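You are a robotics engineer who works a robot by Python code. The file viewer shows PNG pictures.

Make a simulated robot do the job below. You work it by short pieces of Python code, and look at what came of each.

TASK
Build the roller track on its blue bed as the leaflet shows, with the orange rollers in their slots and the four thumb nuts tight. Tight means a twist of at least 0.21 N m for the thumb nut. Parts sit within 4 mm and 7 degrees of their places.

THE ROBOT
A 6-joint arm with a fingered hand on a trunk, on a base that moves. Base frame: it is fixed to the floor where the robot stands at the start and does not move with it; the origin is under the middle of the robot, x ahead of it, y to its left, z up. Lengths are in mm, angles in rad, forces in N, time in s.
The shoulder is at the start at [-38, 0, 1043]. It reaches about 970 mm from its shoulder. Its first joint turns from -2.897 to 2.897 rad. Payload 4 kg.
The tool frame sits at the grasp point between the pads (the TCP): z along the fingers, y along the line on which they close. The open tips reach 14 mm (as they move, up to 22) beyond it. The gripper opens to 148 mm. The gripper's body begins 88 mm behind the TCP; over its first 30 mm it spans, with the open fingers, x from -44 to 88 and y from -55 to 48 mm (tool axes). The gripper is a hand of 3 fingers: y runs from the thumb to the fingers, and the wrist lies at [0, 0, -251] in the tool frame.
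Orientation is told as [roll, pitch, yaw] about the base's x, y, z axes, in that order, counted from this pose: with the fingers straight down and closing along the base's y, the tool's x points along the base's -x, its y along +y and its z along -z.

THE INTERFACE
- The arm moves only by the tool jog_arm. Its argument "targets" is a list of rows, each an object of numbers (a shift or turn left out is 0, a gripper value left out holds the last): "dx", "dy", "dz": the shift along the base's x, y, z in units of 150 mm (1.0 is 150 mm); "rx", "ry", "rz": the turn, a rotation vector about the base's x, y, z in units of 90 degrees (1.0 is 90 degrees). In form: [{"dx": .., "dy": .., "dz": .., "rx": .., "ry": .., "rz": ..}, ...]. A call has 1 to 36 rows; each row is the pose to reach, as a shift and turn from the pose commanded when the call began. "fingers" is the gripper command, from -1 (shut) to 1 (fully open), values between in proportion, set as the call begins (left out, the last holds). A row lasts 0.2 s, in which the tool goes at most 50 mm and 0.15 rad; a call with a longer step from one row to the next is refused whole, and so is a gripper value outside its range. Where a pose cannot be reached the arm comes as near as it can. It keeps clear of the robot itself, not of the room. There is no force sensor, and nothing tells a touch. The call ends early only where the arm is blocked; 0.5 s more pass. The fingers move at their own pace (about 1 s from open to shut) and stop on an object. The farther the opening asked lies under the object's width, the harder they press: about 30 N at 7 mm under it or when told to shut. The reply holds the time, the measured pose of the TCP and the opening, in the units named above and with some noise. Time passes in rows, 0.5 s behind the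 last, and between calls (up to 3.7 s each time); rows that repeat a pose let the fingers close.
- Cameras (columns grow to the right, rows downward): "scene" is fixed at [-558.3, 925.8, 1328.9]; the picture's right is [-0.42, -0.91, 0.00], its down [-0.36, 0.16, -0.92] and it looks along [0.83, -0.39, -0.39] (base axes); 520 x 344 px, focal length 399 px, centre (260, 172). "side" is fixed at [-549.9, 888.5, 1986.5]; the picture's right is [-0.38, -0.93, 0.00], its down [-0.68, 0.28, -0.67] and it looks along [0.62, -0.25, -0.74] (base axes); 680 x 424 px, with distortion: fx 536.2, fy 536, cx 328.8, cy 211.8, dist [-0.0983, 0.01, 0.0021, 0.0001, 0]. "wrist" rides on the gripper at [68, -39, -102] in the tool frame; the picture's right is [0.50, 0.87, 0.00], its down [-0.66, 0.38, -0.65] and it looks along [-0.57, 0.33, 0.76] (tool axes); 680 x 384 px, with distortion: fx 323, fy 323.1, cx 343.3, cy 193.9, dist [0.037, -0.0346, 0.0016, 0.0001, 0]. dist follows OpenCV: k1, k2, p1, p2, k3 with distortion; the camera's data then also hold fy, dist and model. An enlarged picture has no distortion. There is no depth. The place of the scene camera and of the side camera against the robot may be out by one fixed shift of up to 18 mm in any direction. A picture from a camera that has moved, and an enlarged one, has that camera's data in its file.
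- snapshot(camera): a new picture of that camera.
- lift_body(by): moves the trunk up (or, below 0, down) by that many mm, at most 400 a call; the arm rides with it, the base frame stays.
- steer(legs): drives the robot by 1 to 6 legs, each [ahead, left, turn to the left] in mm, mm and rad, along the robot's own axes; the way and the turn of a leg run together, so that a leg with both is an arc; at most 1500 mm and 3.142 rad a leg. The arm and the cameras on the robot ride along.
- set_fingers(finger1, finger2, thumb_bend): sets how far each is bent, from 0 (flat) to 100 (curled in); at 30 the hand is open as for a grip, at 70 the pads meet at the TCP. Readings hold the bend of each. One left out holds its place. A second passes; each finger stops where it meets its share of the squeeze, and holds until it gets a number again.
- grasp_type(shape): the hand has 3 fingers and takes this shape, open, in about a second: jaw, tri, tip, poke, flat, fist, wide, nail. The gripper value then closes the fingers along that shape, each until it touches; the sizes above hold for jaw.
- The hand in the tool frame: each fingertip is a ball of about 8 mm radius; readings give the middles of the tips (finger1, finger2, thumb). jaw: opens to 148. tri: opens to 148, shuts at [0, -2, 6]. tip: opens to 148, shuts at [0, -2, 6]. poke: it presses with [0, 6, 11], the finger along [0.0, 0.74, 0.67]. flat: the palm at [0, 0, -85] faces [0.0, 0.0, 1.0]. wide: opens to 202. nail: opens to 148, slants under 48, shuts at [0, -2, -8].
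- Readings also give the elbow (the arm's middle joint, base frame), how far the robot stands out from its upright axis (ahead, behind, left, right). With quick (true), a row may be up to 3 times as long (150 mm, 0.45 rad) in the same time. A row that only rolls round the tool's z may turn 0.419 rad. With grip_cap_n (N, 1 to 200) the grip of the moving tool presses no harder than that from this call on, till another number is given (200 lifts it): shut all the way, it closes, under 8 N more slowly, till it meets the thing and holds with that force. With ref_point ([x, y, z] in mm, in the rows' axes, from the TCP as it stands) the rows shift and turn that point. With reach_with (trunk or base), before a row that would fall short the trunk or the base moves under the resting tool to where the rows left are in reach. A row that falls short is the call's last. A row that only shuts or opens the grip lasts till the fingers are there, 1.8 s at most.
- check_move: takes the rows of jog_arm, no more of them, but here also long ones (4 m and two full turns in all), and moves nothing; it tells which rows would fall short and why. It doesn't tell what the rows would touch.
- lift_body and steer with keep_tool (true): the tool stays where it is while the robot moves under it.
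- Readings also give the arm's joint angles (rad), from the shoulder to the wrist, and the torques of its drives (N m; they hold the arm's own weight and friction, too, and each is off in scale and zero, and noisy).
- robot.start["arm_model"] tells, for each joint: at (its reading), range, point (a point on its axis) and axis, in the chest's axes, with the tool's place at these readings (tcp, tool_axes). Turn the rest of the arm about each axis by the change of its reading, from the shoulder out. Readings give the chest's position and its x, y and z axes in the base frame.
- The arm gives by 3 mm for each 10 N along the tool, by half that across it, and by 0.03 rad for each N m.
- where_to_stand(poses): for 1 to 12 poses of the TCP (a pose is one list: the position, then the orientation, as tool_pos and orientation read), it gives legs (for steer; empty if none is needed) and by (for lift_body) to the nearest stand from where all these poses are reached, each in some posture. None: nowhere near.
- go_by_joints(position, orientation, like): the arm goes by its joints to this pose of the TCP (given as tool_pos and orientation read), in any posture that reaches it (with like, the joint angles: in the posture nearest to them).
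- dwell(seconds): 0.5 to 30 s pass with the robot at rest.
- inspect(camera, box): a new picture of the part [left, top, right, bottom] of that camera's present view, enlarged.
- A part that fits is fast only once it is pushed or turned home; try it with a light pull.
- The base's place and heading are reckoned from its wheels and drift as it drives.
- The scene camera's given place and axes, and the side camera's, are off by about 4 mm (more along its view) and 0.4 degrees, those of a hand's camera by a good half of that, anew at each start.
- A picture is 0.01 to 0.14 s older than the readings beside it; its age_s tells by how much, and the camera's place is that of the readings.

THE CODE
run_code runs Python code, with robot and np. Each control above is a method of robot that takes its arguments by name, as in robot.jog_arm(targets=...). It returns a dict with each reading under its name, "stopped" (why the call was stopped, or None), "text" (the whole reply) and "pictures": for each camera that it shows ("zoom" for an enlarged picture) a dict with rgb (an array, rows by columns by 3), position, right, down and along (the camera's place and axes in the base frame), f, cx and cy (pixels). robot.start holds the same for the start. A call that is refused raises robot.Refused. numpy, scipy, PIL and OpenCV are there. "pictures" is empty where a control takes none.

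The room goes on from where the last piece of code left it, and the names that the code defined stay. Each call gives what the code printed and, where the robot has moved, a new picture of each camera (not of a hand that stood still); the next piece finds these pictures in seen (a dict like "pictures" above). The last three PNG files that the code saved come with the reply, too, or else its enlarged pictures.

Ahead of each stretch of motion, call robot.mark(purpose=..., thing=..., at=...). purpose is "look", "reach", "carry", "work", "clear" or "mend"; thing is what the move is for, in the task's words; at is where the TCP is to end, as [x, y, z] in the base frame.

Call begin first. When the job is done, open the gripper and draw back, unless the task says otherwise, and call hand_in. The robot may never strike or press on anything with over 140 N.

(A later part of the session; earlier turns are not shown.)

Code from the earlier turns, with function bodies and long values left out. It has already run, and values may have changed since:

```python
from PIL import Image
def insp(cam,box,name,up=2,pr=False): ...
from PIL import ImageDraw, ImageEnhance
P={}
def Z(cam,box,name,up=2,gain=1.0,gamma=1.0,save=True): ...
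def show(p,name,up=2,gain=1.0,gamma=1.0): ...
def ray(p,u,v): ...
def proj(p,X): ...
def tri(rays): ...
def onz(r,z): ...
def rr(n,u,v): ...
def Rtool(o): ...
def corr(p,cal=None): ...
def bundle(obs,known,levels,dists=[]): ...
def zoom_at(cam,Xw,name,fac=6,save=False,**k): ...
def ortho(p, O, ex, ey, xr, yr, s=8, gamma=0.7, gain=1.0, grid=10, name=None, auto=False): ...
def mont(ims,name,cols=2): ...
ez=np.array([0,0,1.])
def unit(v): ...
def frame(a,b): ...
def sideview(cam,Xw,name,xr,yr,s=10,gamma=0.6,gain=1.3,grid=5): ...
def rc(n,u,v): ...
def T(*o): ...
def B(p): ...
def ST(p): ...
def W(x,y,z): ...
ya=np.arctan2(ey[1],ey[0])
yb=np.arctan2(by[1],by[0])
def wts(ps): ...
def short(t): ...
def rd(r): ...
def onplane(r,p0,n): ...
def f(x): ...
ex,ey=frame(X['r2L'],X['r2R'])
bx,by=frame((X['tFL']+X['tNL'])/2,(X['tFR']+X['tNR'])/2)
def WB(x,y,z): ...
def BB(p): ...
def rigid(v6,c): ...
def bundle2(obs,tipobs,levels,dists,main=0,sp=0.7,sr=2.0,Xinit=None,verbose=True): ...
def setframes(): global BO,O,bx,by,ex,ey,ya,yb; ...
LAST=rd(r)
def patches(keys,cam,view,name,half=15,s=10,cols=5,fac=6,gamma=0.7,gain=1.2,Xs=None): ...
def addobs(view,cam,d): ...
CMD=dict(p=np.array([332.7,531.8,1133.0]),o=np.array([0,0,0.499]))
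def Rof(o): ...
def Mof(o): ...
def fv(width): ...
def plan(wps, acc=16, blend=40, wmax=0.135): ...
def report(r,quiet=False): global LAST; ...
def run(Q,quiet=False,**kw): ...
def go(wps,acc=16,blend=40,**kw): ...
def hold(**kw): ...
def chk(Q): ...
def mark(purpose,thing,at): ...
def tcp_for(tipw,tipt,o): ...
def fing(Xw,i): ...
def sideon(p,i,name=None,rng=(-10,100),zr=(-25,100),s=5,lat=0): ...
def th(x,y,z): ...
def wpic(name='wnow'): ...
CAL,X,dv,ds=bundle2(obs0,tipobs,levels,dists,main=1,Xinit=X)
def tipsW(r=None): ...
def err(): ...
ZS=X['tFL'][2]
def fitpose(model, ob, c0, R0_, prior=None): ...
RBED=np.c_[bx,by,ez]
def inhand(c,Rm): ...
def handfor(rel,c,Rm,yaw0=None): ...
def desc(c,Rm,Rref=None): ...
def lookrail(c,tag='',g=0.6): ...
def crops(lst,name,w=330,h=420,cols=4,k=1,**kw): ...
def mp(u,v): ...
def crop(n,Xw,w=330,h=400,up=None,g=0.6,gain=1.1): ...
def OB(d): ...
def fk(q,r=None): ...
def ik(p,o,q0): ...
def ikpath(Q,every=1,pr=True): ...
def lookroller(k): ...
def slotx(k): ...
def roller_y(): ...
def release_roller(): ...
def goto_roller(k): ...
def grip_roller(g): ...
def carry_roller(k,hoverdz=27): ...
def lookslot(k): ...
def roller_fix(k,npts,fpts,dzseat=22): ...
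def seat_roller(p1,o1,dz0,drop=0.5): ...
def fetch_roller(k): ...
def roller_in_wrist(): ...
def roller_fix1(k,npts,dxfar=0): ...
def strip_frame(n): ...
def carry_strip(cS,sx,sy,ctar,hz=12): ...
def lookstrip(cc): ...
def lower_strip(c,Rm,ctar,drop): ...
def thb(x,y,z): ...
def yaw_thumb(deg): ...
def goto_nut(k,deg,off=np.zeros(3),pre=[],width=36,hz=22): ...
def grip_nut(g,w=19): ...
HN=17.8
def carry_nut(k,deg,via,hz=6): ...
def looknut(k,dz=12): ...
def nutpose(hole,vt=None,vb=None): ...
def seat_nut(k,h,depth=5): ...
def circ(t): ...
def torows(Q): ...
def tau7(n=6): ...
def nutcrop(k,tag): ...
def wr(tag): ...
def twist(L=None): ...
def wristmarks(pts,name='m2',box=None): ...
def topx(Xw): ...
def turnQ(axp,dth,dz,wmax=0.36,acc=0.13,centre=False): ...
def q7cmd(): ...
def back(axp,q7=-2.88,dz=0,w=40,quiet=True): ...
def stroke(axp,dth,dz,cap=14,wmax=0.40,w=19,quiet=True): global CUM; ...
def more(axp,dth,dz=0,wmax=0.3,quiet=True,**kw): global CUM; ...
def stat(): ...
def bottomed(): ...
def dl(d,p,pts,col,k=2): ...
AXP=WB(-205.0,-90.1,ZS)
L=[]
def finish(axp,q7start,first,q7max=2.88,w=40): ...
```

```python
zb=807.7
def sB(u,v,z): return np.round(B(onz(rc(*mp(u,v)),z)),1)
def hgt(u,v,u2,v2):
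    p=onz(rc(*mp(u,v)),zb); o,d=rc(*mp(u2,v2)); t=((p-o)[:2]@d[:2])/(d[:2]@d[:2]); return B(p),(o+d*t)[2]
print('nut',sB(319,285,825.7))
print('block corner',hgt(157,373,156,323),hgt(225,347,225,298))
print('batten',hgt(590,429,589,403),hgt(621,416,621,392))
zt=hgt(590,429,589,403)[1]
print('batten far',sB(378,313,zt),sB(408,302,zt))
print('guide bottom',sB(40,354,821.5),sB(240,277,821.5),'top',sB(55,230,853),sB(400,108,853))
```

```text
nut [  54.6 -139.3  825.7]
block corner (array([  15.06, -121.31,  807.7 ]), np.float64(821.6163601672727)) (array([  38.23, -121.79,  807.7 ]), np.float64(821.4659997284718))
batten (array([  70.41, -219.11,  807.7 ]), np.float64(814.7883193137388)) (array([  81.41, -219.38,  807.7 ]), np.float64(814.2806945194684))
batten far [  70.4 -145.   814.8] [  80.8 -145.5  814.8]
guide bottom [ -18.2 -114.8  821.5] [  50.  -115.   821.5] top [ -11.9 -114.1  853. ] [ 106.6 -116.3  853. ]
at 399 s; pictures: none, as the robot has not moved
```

```python
p0=CMD['p'].copy()
mark('clear','thumb nut',p0+ez*35)
hold(fingers=fv(38))
y1=yaw_thumb(270); X['nA']=W(54.8,-139.2,825.7)
g=goto_nut('nA',270,off=-ey*10+ez*0.7,pre=[(p0+ez*17,None,10,5),(p0+ez*52+ex*8,None,28),(W(-110,-235,945),[0,0,y1],45)],width=41,hz=30)
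Z('wrist',[170,0,530,260],'wN',save=False)
p=P['wN']; im=Image.fromarray((255*(p['rgb']/255.)**0.6).astype('uint8')); im=im.resize((im.width*2,im.height*2),Image.BICUBIC); d=ImageDraw.Draw(im)
dl(d,p,[X['nA']+15*np.array([np.cos(a),np.sin(a),0]) for a in np.linspace(0,6.3,40)],'lime')
for y in(-115,-104): dl(d,p,[W(x,y,853) for x in(-10,120)],'red')
dl(d,p,[W(x,-115,821.5) for x in(-10,120)],'red')
im.save('m1.png')
```

```text
t 400.3 stop None pos [19.9, 917.0, 893.0] err [1.08 0.17 0.69] rot [-1.78 -1.35 -0.18]  w 36.7 
  tips [[23.3, 11.9, 5.5], [-22.2, 14.4, 6.7], [0.0, -25.6, 6.5]] bend [60.0, 60.0, 60.0] q [-1.005, 0.834, 0.0, 1.422, -0.131, 0.831, 0.478] tau [-2.14, -17.07, 0.26, -6.65, 0.07, -0.05, -0.05]
rows 21 2.1174585027436845 0.49611452307498394 -0.10413266407907532 0.538596393014748
t 404.9 stop None pos [443.4, 449.3, 857.3] err [2.21 0.13 0.6 ] rot [-6.32 -0.02  0.93]  w 40.6 
  tips [[25.2, 15.1, 6.5], [-25.2, 15.1, 5.8], [0.1, -27.8, 5.8]] bend [59.0, 59.0, 59.0] q [0.234, 0.641, 0.0, 1.894, 0.042, 0.501, -0.094] tau [-0.16, -15.56, 0.17, -5.44, 0.0, -0.08, -0.02]
at 405 s; pictures: scene, wrist, side, m1.png
```

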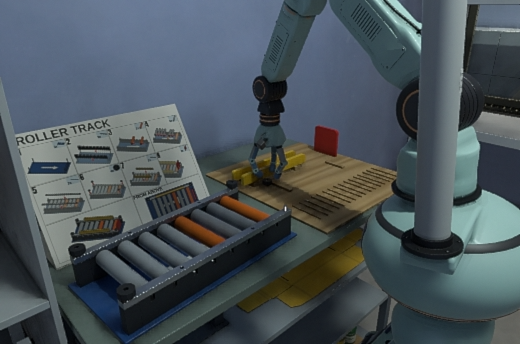

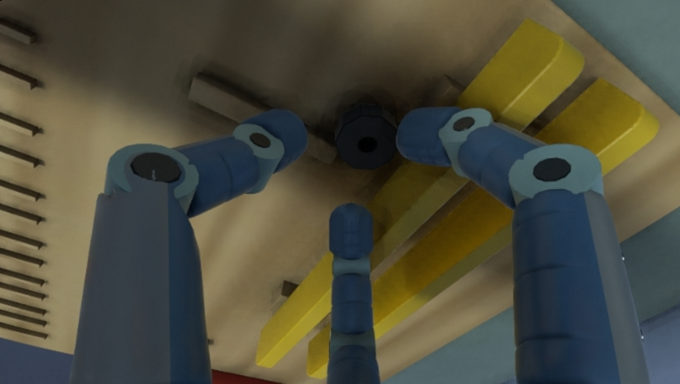

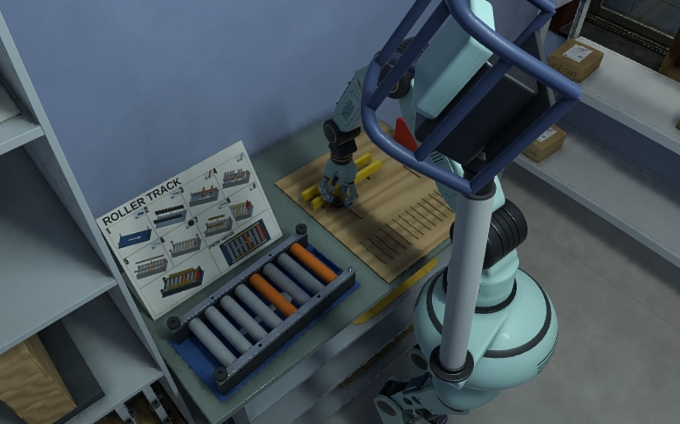

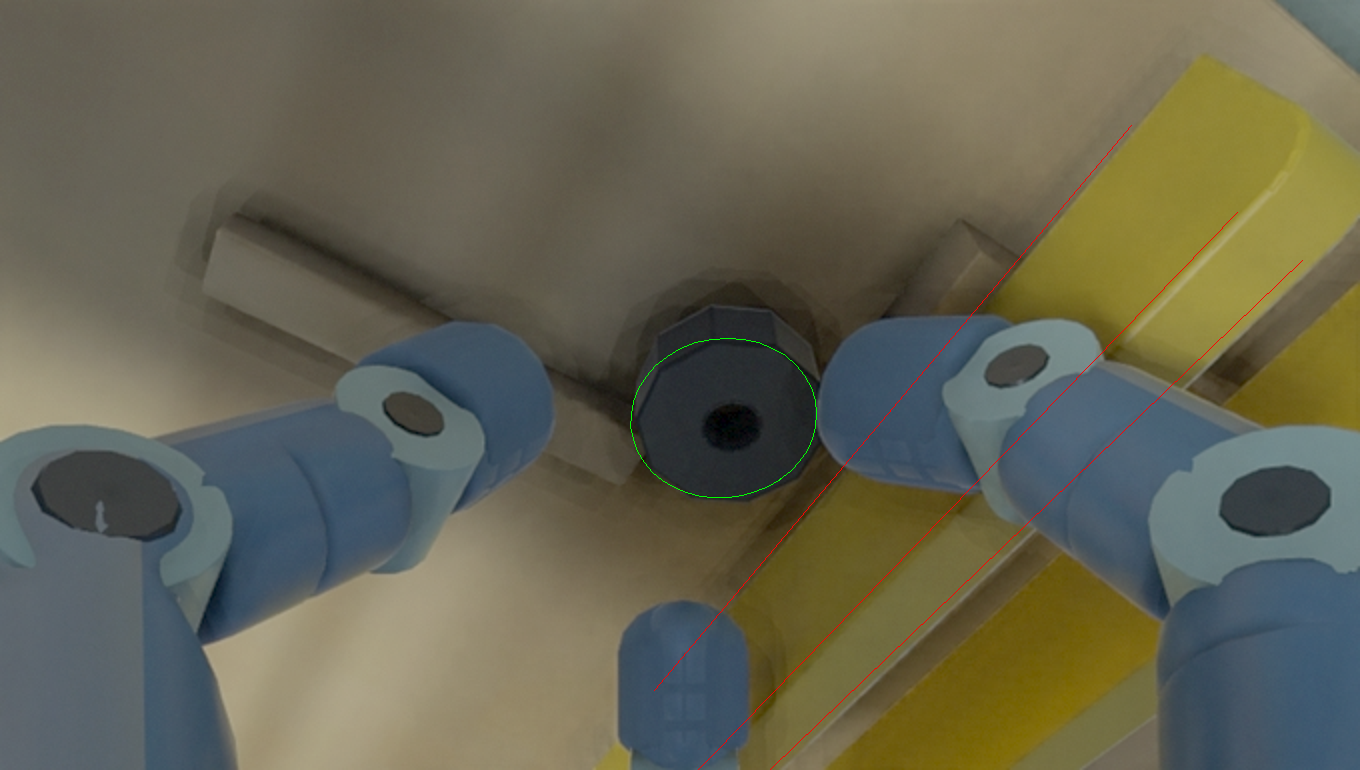

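```python
n=onz(rc('wN',731,426),825.7); gd=onz(rc('wN',1200,252),853)
c=corr(P['wN']); tcp=np.array(c['position'])-Mof(CMD['o'])@np.array([67.5,-39,-100.5])
print(B(n),B(gd),B(tcp),B(np.array(LAST['tool_pos'])),B(CMD['p']),B(tipsW()[0]),B(tipsW()[1]))
```

```text
[  54.66 -137.86  825.7 ] [  -4.9  -114.97  853.  ] [  55.04 -150.76  858.3 ] [  55.38 -147.06  857.3 ] [  54.8 -149.2  856.7] [  30.21 -132.    850.62] [  80.6  -131.95  851.62]
at 405 s; pictures: none, as the robot has not moved
```

```python
raw=P['wN']; tcp=np.array(raw['position'])-Mof(CMD['o'])@np.array([67.5,-39,-100.5]); print(B(tcp))
zoom_at('scene',X['nA']+ez*20,'scN'); zoom_at('side',X['nA']+ez*20,'siN')
ims=[]
for nme in['scN','siN']:
    p=P[nme]; im=Image.fromarray((255*(p['rgb']/255.)**0.6).astype('uint8')); im=im.resize((im.width*2,im.height*2),Image.BICUBIC); d=ImageDraw.Draw(im)
    for t in np.array(LAST['fingertips'])@Mof(CMD['o']).T+CMD['p']:
        u,v=proj(corr(p),t)[0]*2; rr=8*p['f']*2/np.linalg.norm(t-corr(p)['position']); d.ellipse([u-rr,v-rr,u+rr,v+rr],outline='red')
    u,v=proj(corr(p),X['nA']+ez*20)[0]*2
    ims.append(im.crop((int(u-300),int(v-250),int(u+300),int(v+250))))
mont(ims,'m1',2)
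```

```text
[  53.8  -147.63  858.9 ]
at 405 s; pictures: m1.png
```

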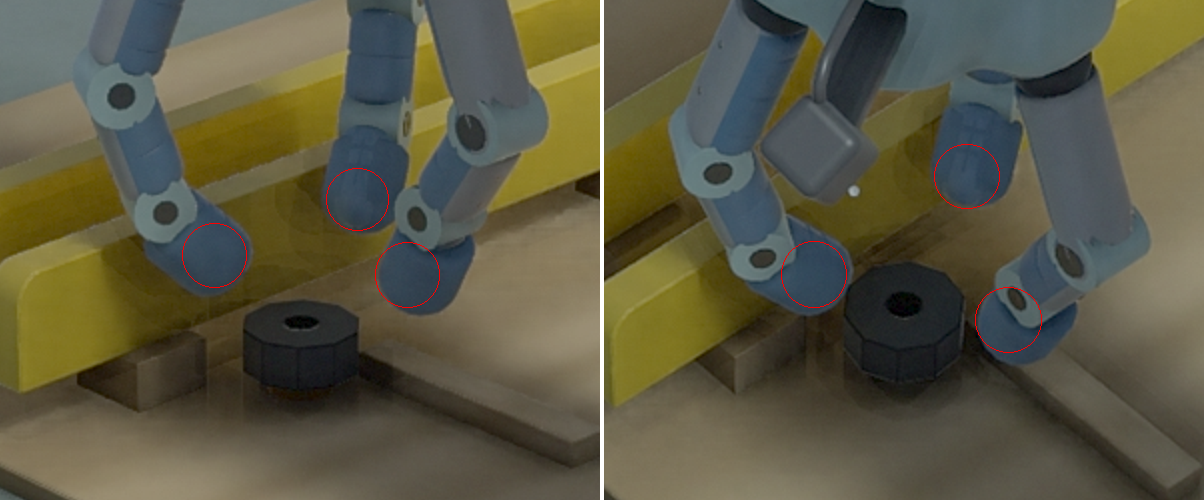

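```python
g=g-ey*1.0
go([(g+ez*24,None,8,2),(g,None,6)])
assert err()[2]<3
r=robot.set_fingers(finger1=63.8,finger2=63.8,thumb_bend=71.2); report(r)
for cam in['scene','side']: zoom_at(cam,X['nA'],cam[:2]+'N')
Z('wrist',[260,110,440,230],'wN',save=False)
crops([(n,X['nA']) for n in['scN','siN']],'m1',w=300,h=300,k=2,cols=2,g=0.55,gain=1.2)
Image.fromarray((255*(P['wN']['rgb']/255.)**0.55).astype('uint8')).save('m2.png')
```

```text
t 406.3 stop None pos [442.4, 449.3, 827.0] err [2.16 0.45 0.3 ] rot [-6.32 -0.01 -1.07]  w 40.6 
  tips [[25.2, 15.1, 6.5], [-25.2, 15.1, 5.8], [0.1, -27.8, 5.8]] bend [59.0, 59.0, 59.0] q [0.23, 0.705, 0.0, 1.887, 0.045, 0.443, -0.094] tau [0.01, -15.04, 0.11, -4.95, 0.06, -0.06, -0.02]
t 407.5 stop None pos [440.5, 448.9, 828.6] err [0.26 0.05 1.9 ] rot [-5.69 -1.91  0.94]  w 11.8 
  tips [[21.1, 13.4, 6.9], [-17.0, 13.0, 7.1], [0.1, -4.4, 4.3]] bend [61.0, 62.0, 70.0] q [0.23, 0.705, 0.0, 1.888, 0.047, 0.442, -0.096] tau [0.2, -15.11, 0.16, -5.25, 0.17, -0.4, -0.03]
at 407 s; pictures: scene, wrist, side, m1.png, m2.png
```

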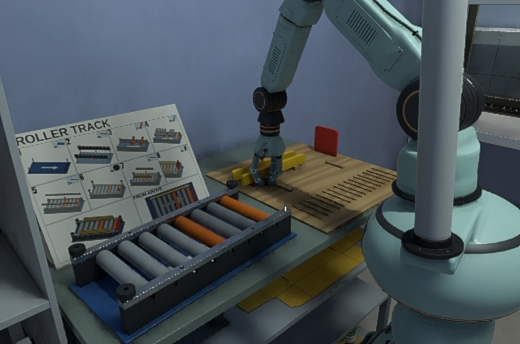

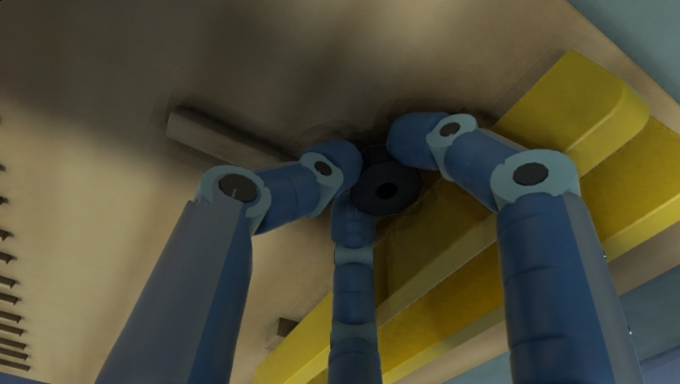

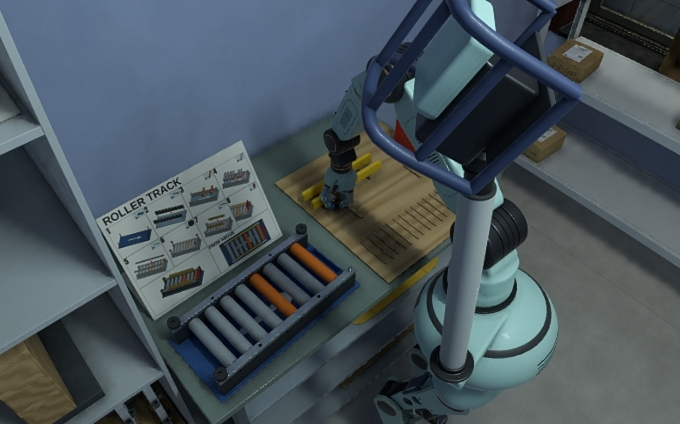

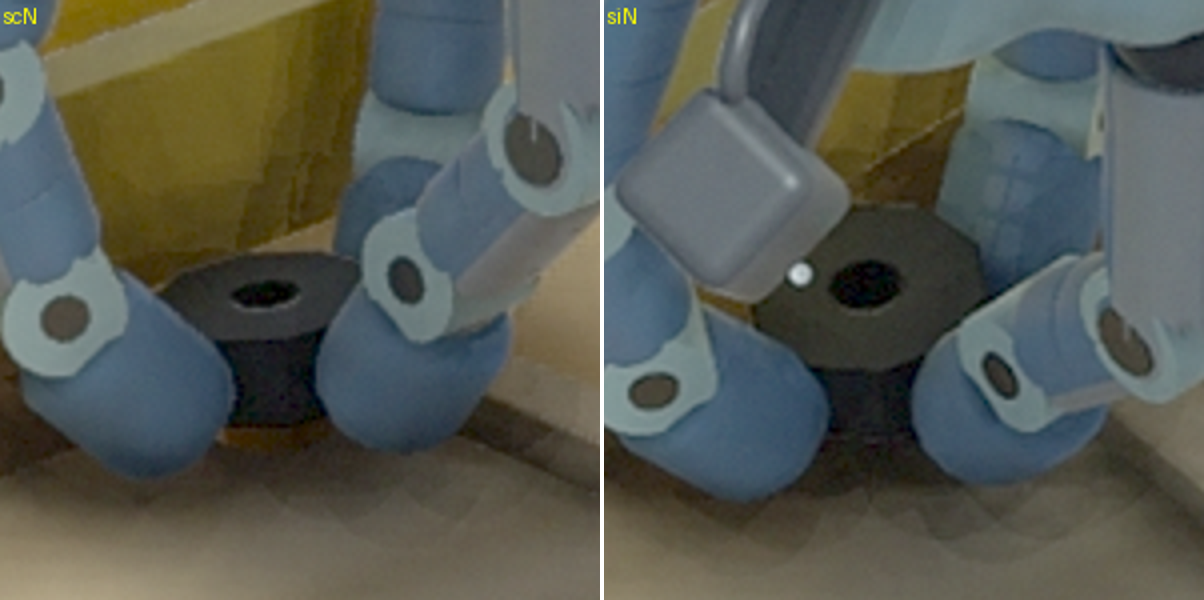

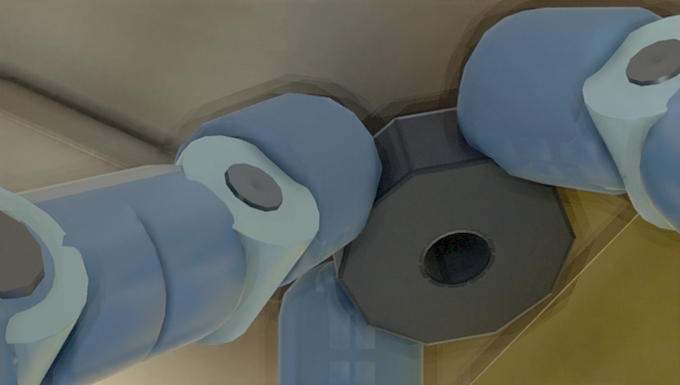

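```python
M=Mof(CMD['o']); hc,e=T(mp(266,294),mp(866,284)); print(B(hc),e)
c0=onz(rc('wN',457*2,257*2),hc[2]); tcp=np.array(P['wN']['position'])-M@np.array([67.5,-39,-100.5]); print('centre tool',M.T@(c0-tcp),B(c0))
for uv in[(415,173),(339,273),(362,323),(425,343),(495,332),(552,293),(573,237),(557,188)]:
    v=M.T@(onz(rc('wN',uv[0]*2,uv[1]*2),hc[2])-c0); print(uv,round(np.hypot(*v[:2]),1),round(np.degrees(np.arctan2(v[1],v[0])),1))
```

```text
[  53.65 -133.97  826.35] [0.06, 0.06]
centre tool [ 0.44 16.59  2.05] [  53.55 -132.05  826.35]
(415, 173) 14.6 -55.1
(339, 273) 15.4 -130.1
(362, 323) 16.7 -164.6
(425, 343) 15.9 161.2
(495, 332) 14.9 124.7
(552, 293) 14.6 85.6
(573, 237) 14.8 47.2
(557, 188) 15.7 15.7
at 407 s; pictures: none, as the robot has not moved
```

```python
p0=CMD['p'].copy(); y=yaw_thumb(50)+(yb-ya)
mark('carry','thumb nut',X['tNR']+ez*12)
go([(p0+ez*7,None,5,4),(p0+ez*9-ey*15-ex*17,None,8)])
Z('wrist',[260,110,440,230],'wN2',save=False)
mont([Image.fromarray((255*(P[n]['rgb']/255.)**0.55).astype('uint8')) for n in['wN','wN2']],'m1',2)
```

```text
t 409.0 stop None pos [421.4, 457.3, 835.9] err [ 0.79 -2.9   0.2 ] rot [-6.32 -0.02  0.93]  w 16.0 
  tips [[23.1, 14.7, 7.0], [-17.0, 8.7, 5.2], [0.0, -7.1, 5.2]] bend [60.0, 64.0, 70.0] q [0.199, 0.661, 0.0, 1.951, 0.04, 0.422, -0.058] tau [-0.1, -14.79, -0.04, -5.12, 0.13, 0.05, -0.04]
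at 409 s; pictures: scene, wrist, side, m1.png
```

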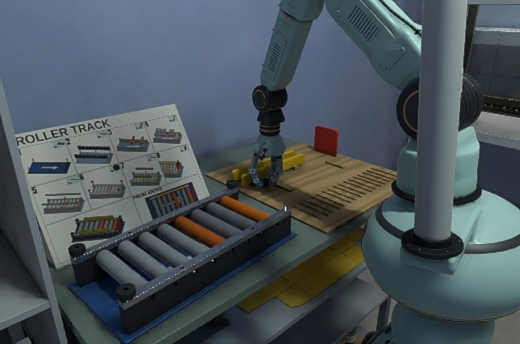

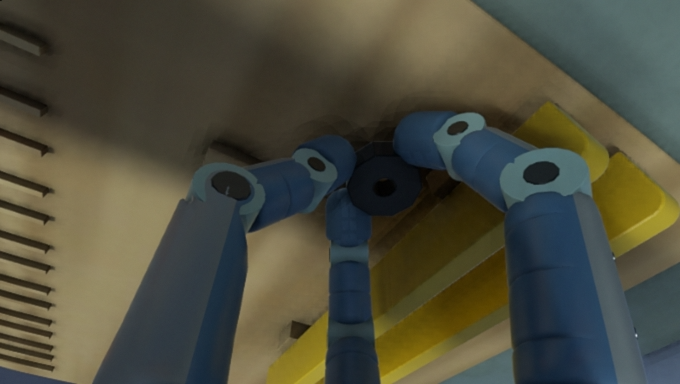

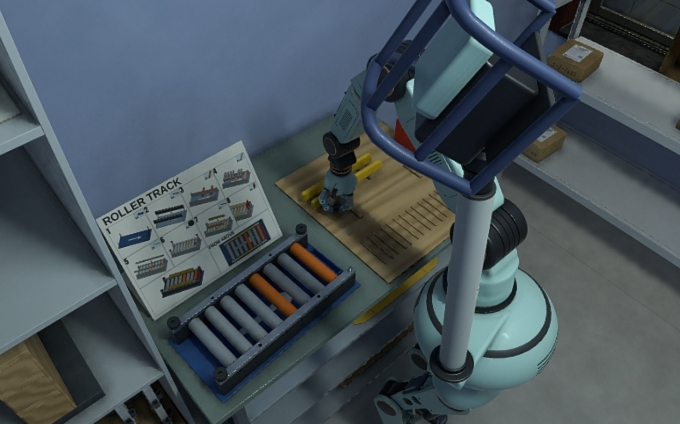

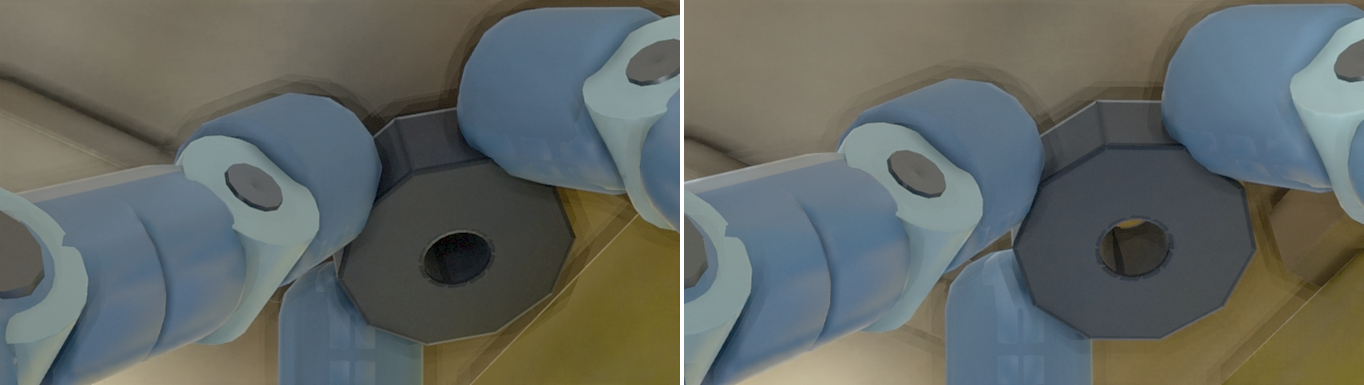

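```python
nc=W(35,-152,834)
for cam in['scene','side']: zoom_at(cam,nc,cam[:2]+'N')
crops([(n,nc) for n in['scN','siN']],'m1',w=300,h=300,k=2,cols=2,g=0.55,gain=1.2)
```

```text
at 409 s; pictures: m1.png
```

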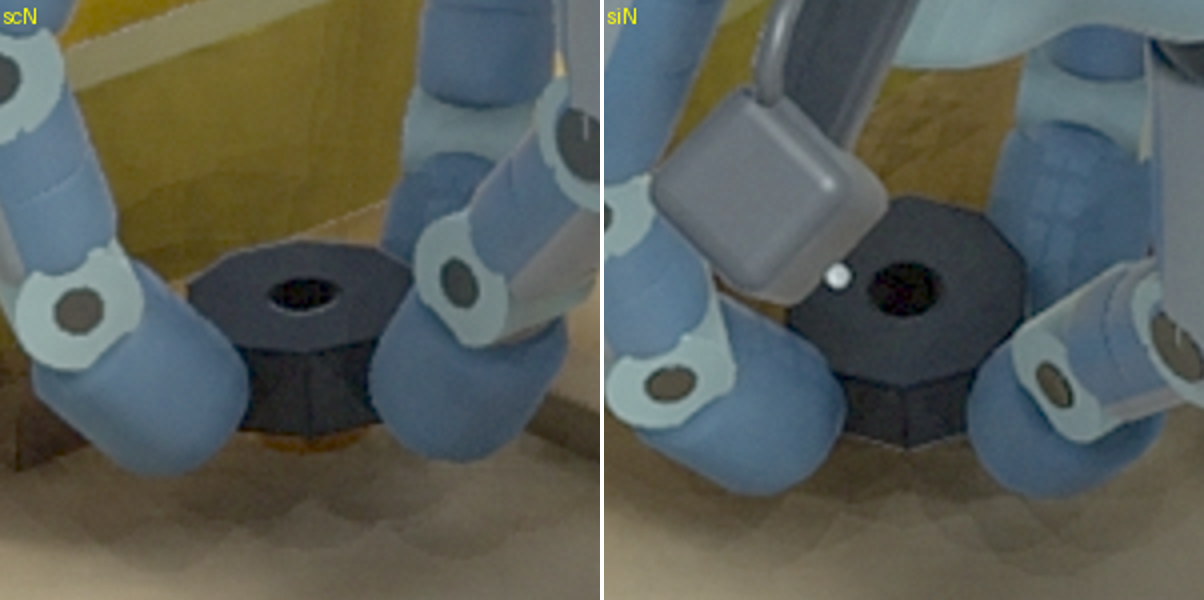

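```python
hc,e=T(mp(303,294),mp(904,289)); a,_=T(mp(306,352),mp(903,386)); b,_=T(mp(308,436),mp(906,449)); print(B(hc),e,unit(a-b)@np.c_[ex,ey,ez],B(CMD['p']))
p0=CMD['p'].copy(); dn=hc[2]-825.7
go([(p0-ez*(dn+0.2),None,4)],acc=8)
X['nA']=np.r_[hc[:2],825.7]; g=X['nA']+ez*0.3-ey*0.5
p1=CMD['p'].copy()
mark('reach','thumb nut',g)
Q=np.vstack([np.r_[CMD['p'],CMD['o']],plan([(p1*0.7+g*0.3+ez*2.5,None,6,3),(g,None,6)],acc=10)])
run(Q,fingers=fv(42))
Z('wrist',[260,110,440,230],'wN',save=False)
Image.fromarray((255*(P['wN']['rgb']/255.)**0.55).astype('uint8')).save('m2.png')
```

```text
[  36.65 -150.65  834.99] [0.08, 0.08] [-0.04  0.01  1.  ] [  37.8 -165.2  835.7]
t 409.9 stop None pos [421.2, 460.1, 827.2] err [ 0.59 -0.1   0.99] rot [-6.32 -0.02  0.93]  w 11.5 
  tips [[18.7, 12.5, 4.8], [-21.4, 12.8, 6.8], [0.2, -5.0, 5.1]] bend [62.0, 60.0, 70.0] q [0.197, 0.684, 0.0, 1.946, 0.04, 0.405, -0.058] tau [0.04, -15.01, 0.04, -4.77, 0.05, -0.05, -0.02]
t 413.2 stop None pos [435.1, 465.9, 826.5] err [1.54 0.14 0.5 ] rot [-7.27 -0.32 -2.07]  w 50.2 
  tips [[24.8, 13.6, 5.7], [-40.7, 20.3, 8.1], [-0.3, -29.0, 6.3]] bend [59.0, 50.0, 58.0] q [0.194, 0.703, 0.0, 1.892, 0.035, 0.44, -0.049] tau [0.61, -15.23, 0.19, -4.58, 0.11, -0.13, -0.11]
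at 413 s; pictures: scene, wrist, side, m2.png
```

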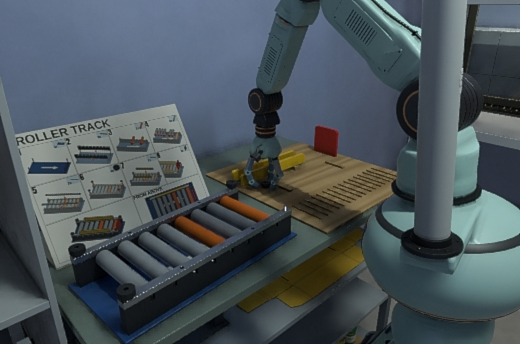

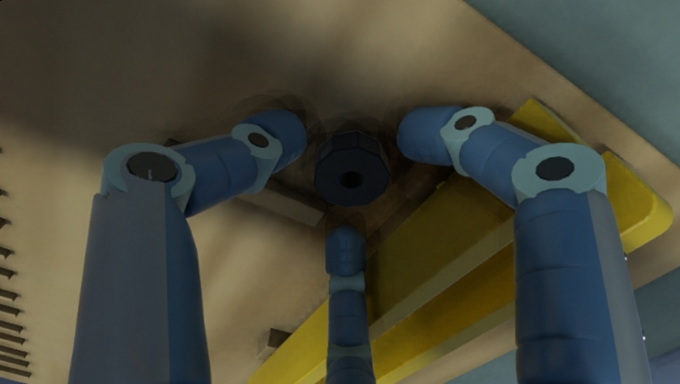

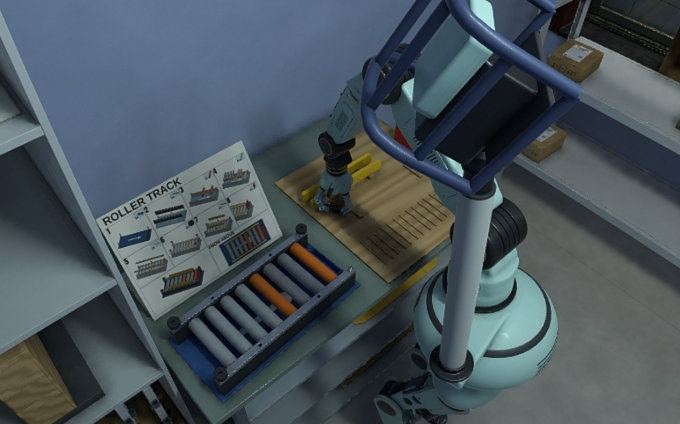

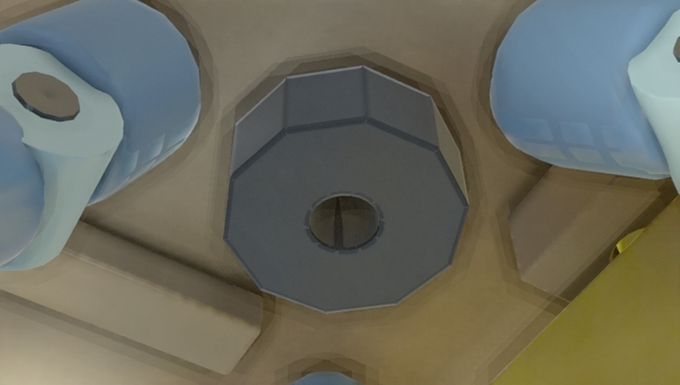

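```python
nc=W(60,-125,835)
for cam in['scene','side']: zoom_at(cam,nc,cam[:2]+'N')
ims=[]
for nme in['scN','siN']:
    p=P[nme]; im=Image.fromarray((255*(p['rgb']/255.)**0.6).astype('uint8')); im=im.resize((im.width*2,im.height*2),Image.BICUBIC); d=ImageDraw.Draw(im)
    for y in(-115,-104): dl(d,p,[W(x,y,853) for x in(-10,260)],'red')
    dl(d,p,[W(-18.2,-115,845),W(-18.2,-115,821.5),W(265,-115,821.5)],'red')
    im.save(nme+'.png')
```

```text
at 413 s; pictures: scN.png, siN.png
```

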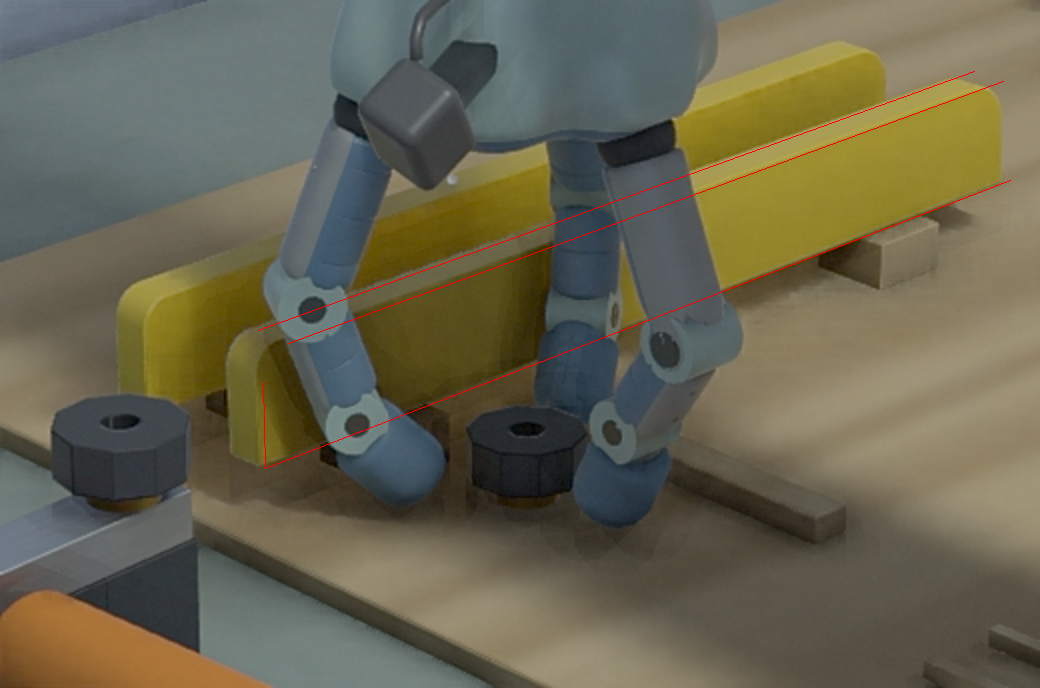

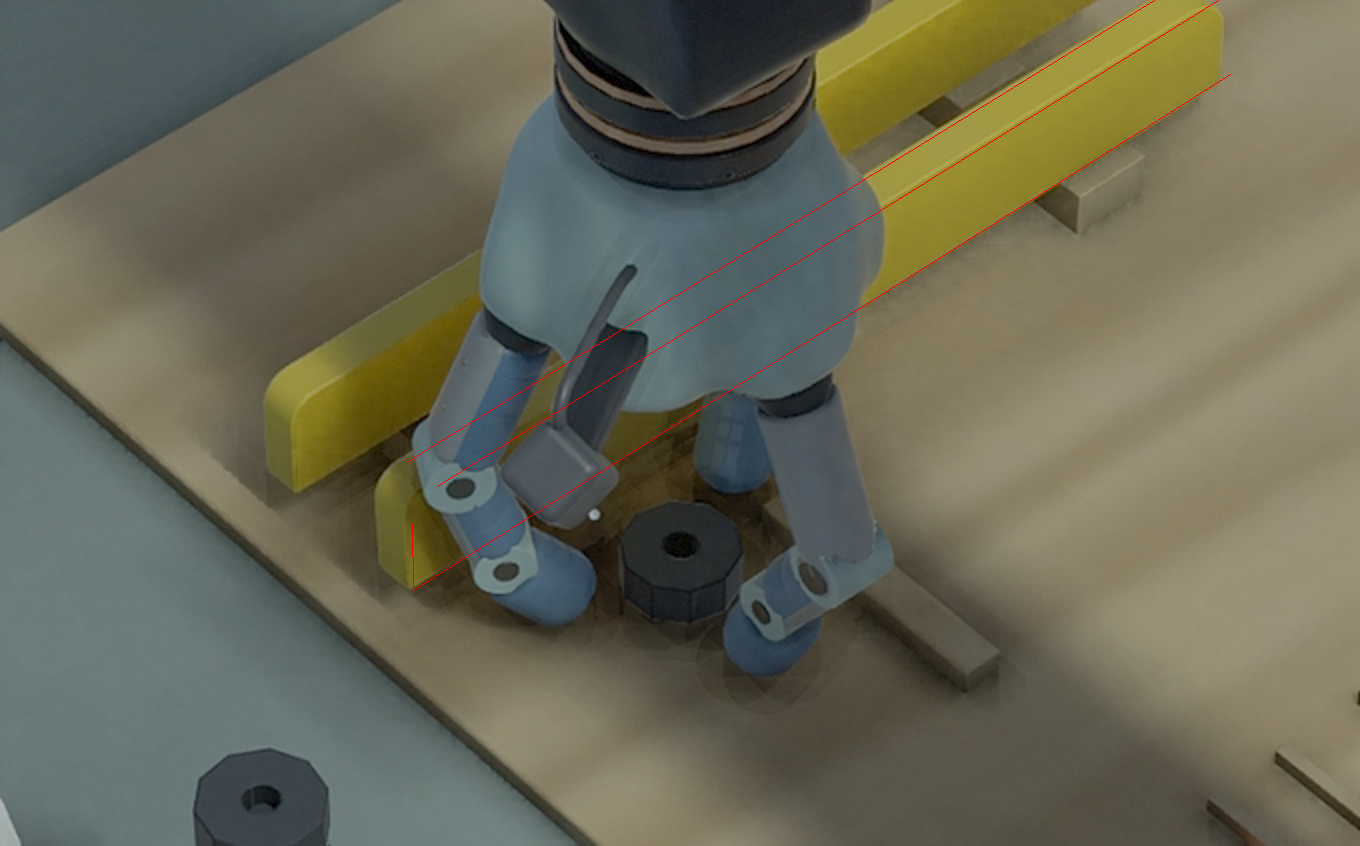

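```python
hold(fingers=fv(19))
print(circ(LAST['fingertips']))
Z('wrist',[260,110,440,230],'wN',save=False)
Image.fromarray((255*(P['wN']['rgb']/255.)**0.55).astype('uint8')).save('m2.png')
```

```text
t 414.7 stop None pos [434.6, 466.2, 826.4] err [1.04 0.44 0.4 ] rot [-5.38  0.3   0.94]  w 26.8 
  tips [[16.5, 8.7, 4.6], [-20.4, 11.6, 4.6], [-0.4, -17.5, 5.1]] bend [65.0, 62.0, 64.0] q [0.194, 0.703, 0.0, 1.894, 0.037, 0.438, -0.052] tau [-0.24, -15.43, -0.08, -5.03, 0.12, -0.02, -0.01]
(array([-2.56,  2.44]), np.float64(20.057369054863344))
at 415 s; pictures: scene, wrist, side, m2.png
```

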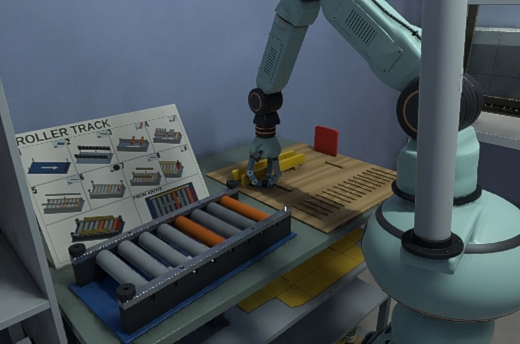

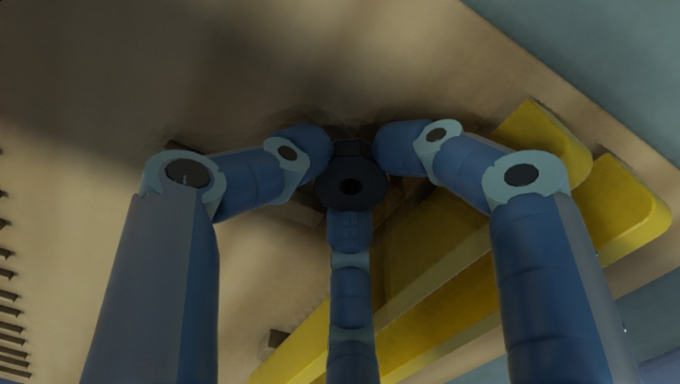

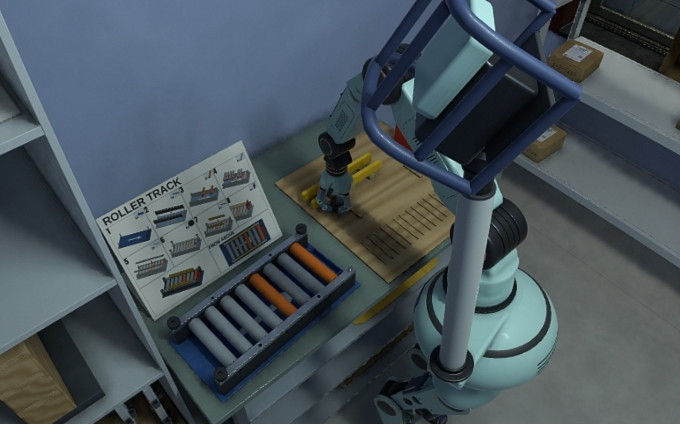

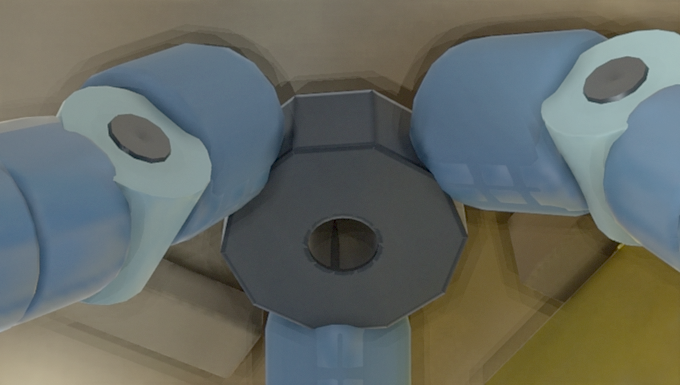

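```python
carry_nut('tNR',50,[])
looknut('tNR')
```

```text
rows 25 2.523471843169719 1.900505327988649 0.2820994137219829 [-0.33  0.23  0.    2.52 -0.13  0.28 -1.89]
t 420.1 stop None pos [178.0, 538.6, 912.4] err [ 1.84  0.46 -0.11] rot [ 3.81 -1.21 -3.18]  w 27.4 
  tips [[16.5, 8.7, 4.6], [-20.4, 11.6, 4.6], [0.4, -17.5, 3.9]] bend [65.0, 63.0, 64.0] q [-0.325, 0.236, 0.0, 2.524, -0.127, 0.276, -1.89] tau [-0.69, -8.94, -0.12, -4.5, 0.02, -0.1, -0.06]
at 420 s; pictures: scene, wrist, side, m1.png
```

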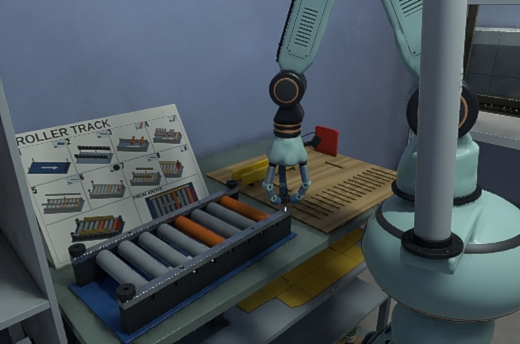

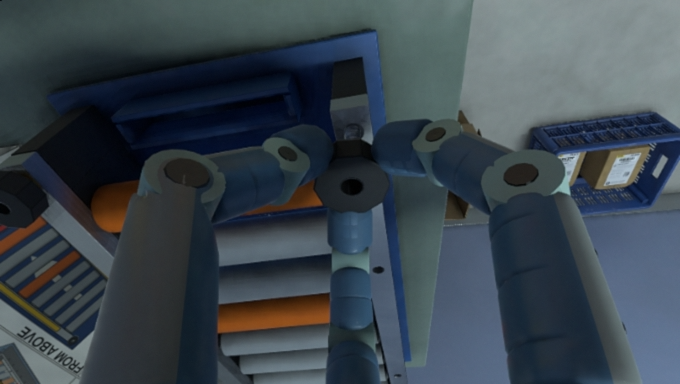

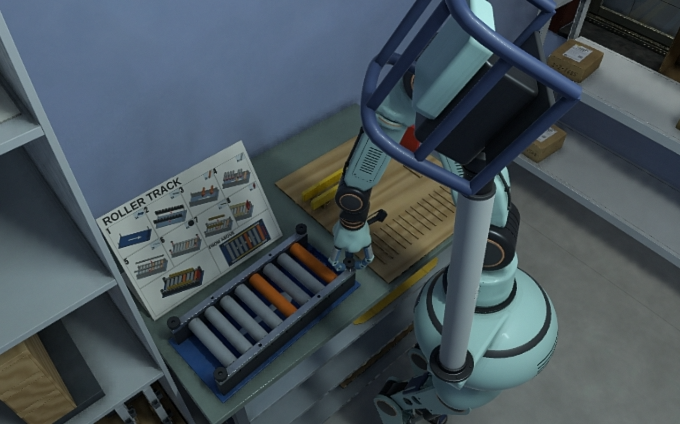

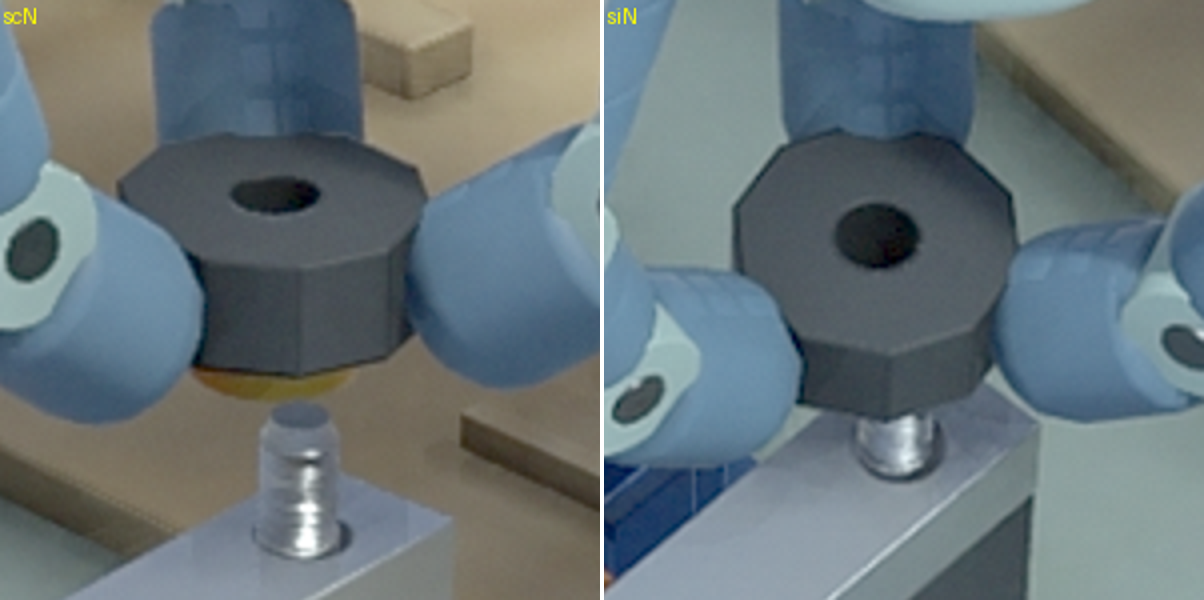

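```python
h,ax=nutpose([(275,194),(877,235)],[(301,269),(890,354)],[(300,376),(889,419)])
print(BB(h-17.8*ax),'stud',BB(onz(rc(*mp(300,415)),ZS)),BB(X['tNR']))
hb=h-9*ax; d=(X['tNR']-hb)*[1,1,0]; p1=CMD['p']+d-ez*(h[2]-HN-ZS-1.5)
go([(p1+ez*1.5,None,3,0.5),(p1,None,2)],acc=6)
looknut('tNR')
```

```text
edge 11.478413621153528 axis [-0.02  0.01  1.  ] rad [ -9.9  -11.32  -0.51] [0.08, 0.08] [0.04, 0.04]
hole [202.38 -88.61 913.23] [0.04, 0.04] hand [205.07 -89.99 912.51] [205.36 -88.11 912.4 ]
[202.74 -88.7  895.43] stud [205.66 -89.75 888.4 ] [205.07 -89.99 888.41]
t 421.0 stop None pos [176.4, 535.1, 906.6] err [ 0.51 -0.21 -0.38] rot [ 5.12 -3.72 -4.19]  w 27.4 
  tips [[16.5, 8.7, 4.6], [-20.4, 11.6, 4.6], [0.4, -17.5, 3.9]] bend [65.0, 63.0, 64.0] q [-0.319, 0.251, 0.0, 2.532, -0.136, 0.25, -1.883] tau [-0.86, -9.65, 0.33, -3.35, 0.01, -0.11, 0.03]
at 421 s; pictures: scene, wrist, side, m1.png
```

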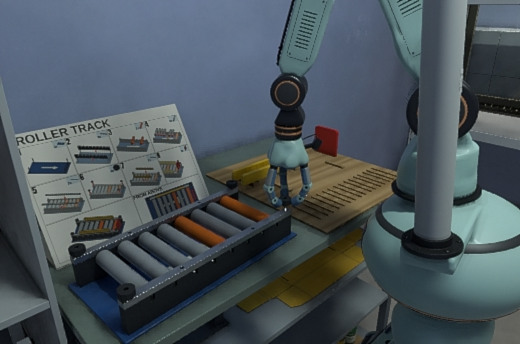

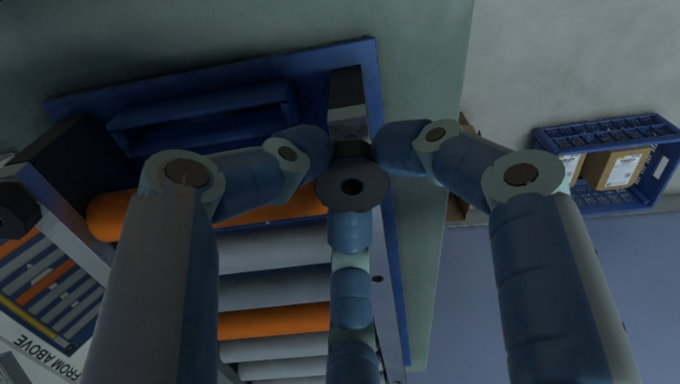

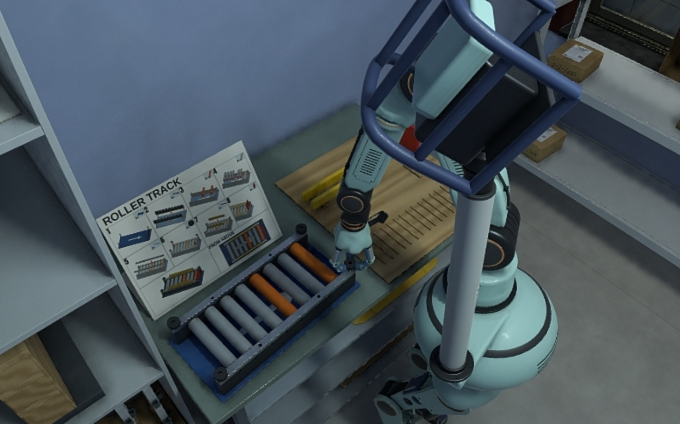

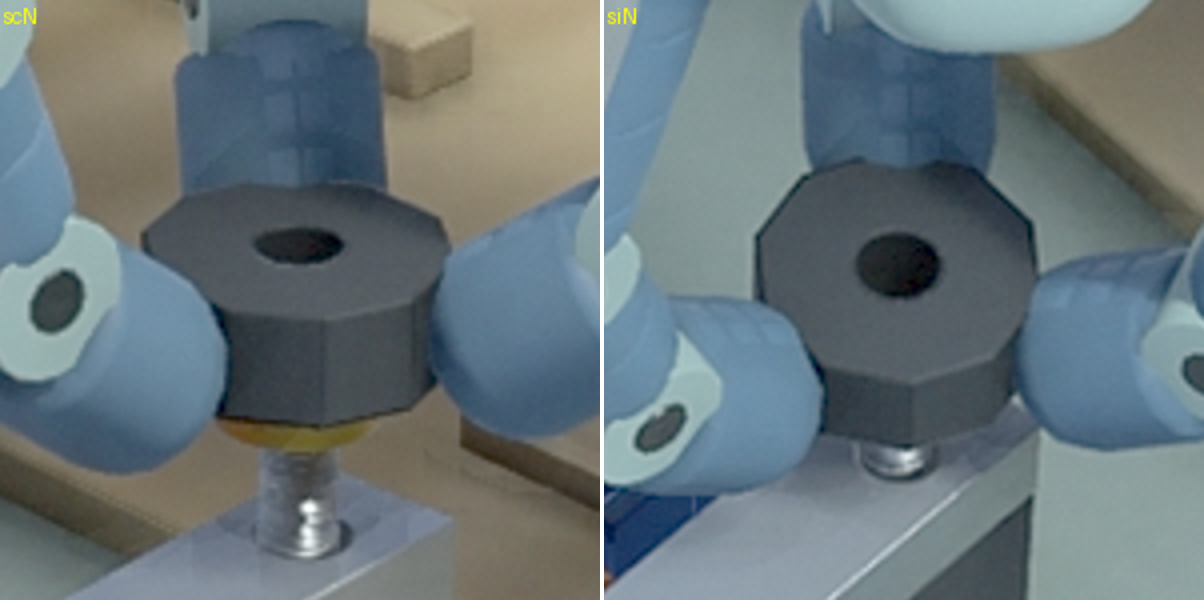

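```python
h,ax=nutpose([(298,245),(898,264)])
d=(X['tNR']+0.2*bx-h)*[1,1,0]; print(RBED.T@d)
p0=CMD['p'].copy(); p1=p0+d*0.6-ez*(h[2]-897.9)
go([(p0+d*0.6-ez*1,None,2,0.5),(p1,None,2.5)],acc=6)
looknut('tNR')
```

```text
hole [204.52 -89.86 907.37] [0.04, 0.04] hand [207.59 -91.33 906.98] [207.97 -90.93 906.6 ]
[ 0.75 -0.13  0.  ]
t 422.3 stop None pos [176.7, 534.8, 898.3] err [ 0.71 -0.06  0.79] rot [ 7.63 -2.41 -2.18]  w 25.5 
  tips [[12.8, 5.9, 4.0], [-17.3, 10.7, 4.6], [-0.5, -14.3, 2.9]] bend [68.0, 64.0, 64.0] q [-0.316, 0.281, 0.0, 2.536, -0.154, 0.216, -1.869] tau [-0.95, -8.56, 0.34, -4.15, 0.2, -0.15, 0.03]
at 422 s; pictures: scene, wrist, side, m1.png
```

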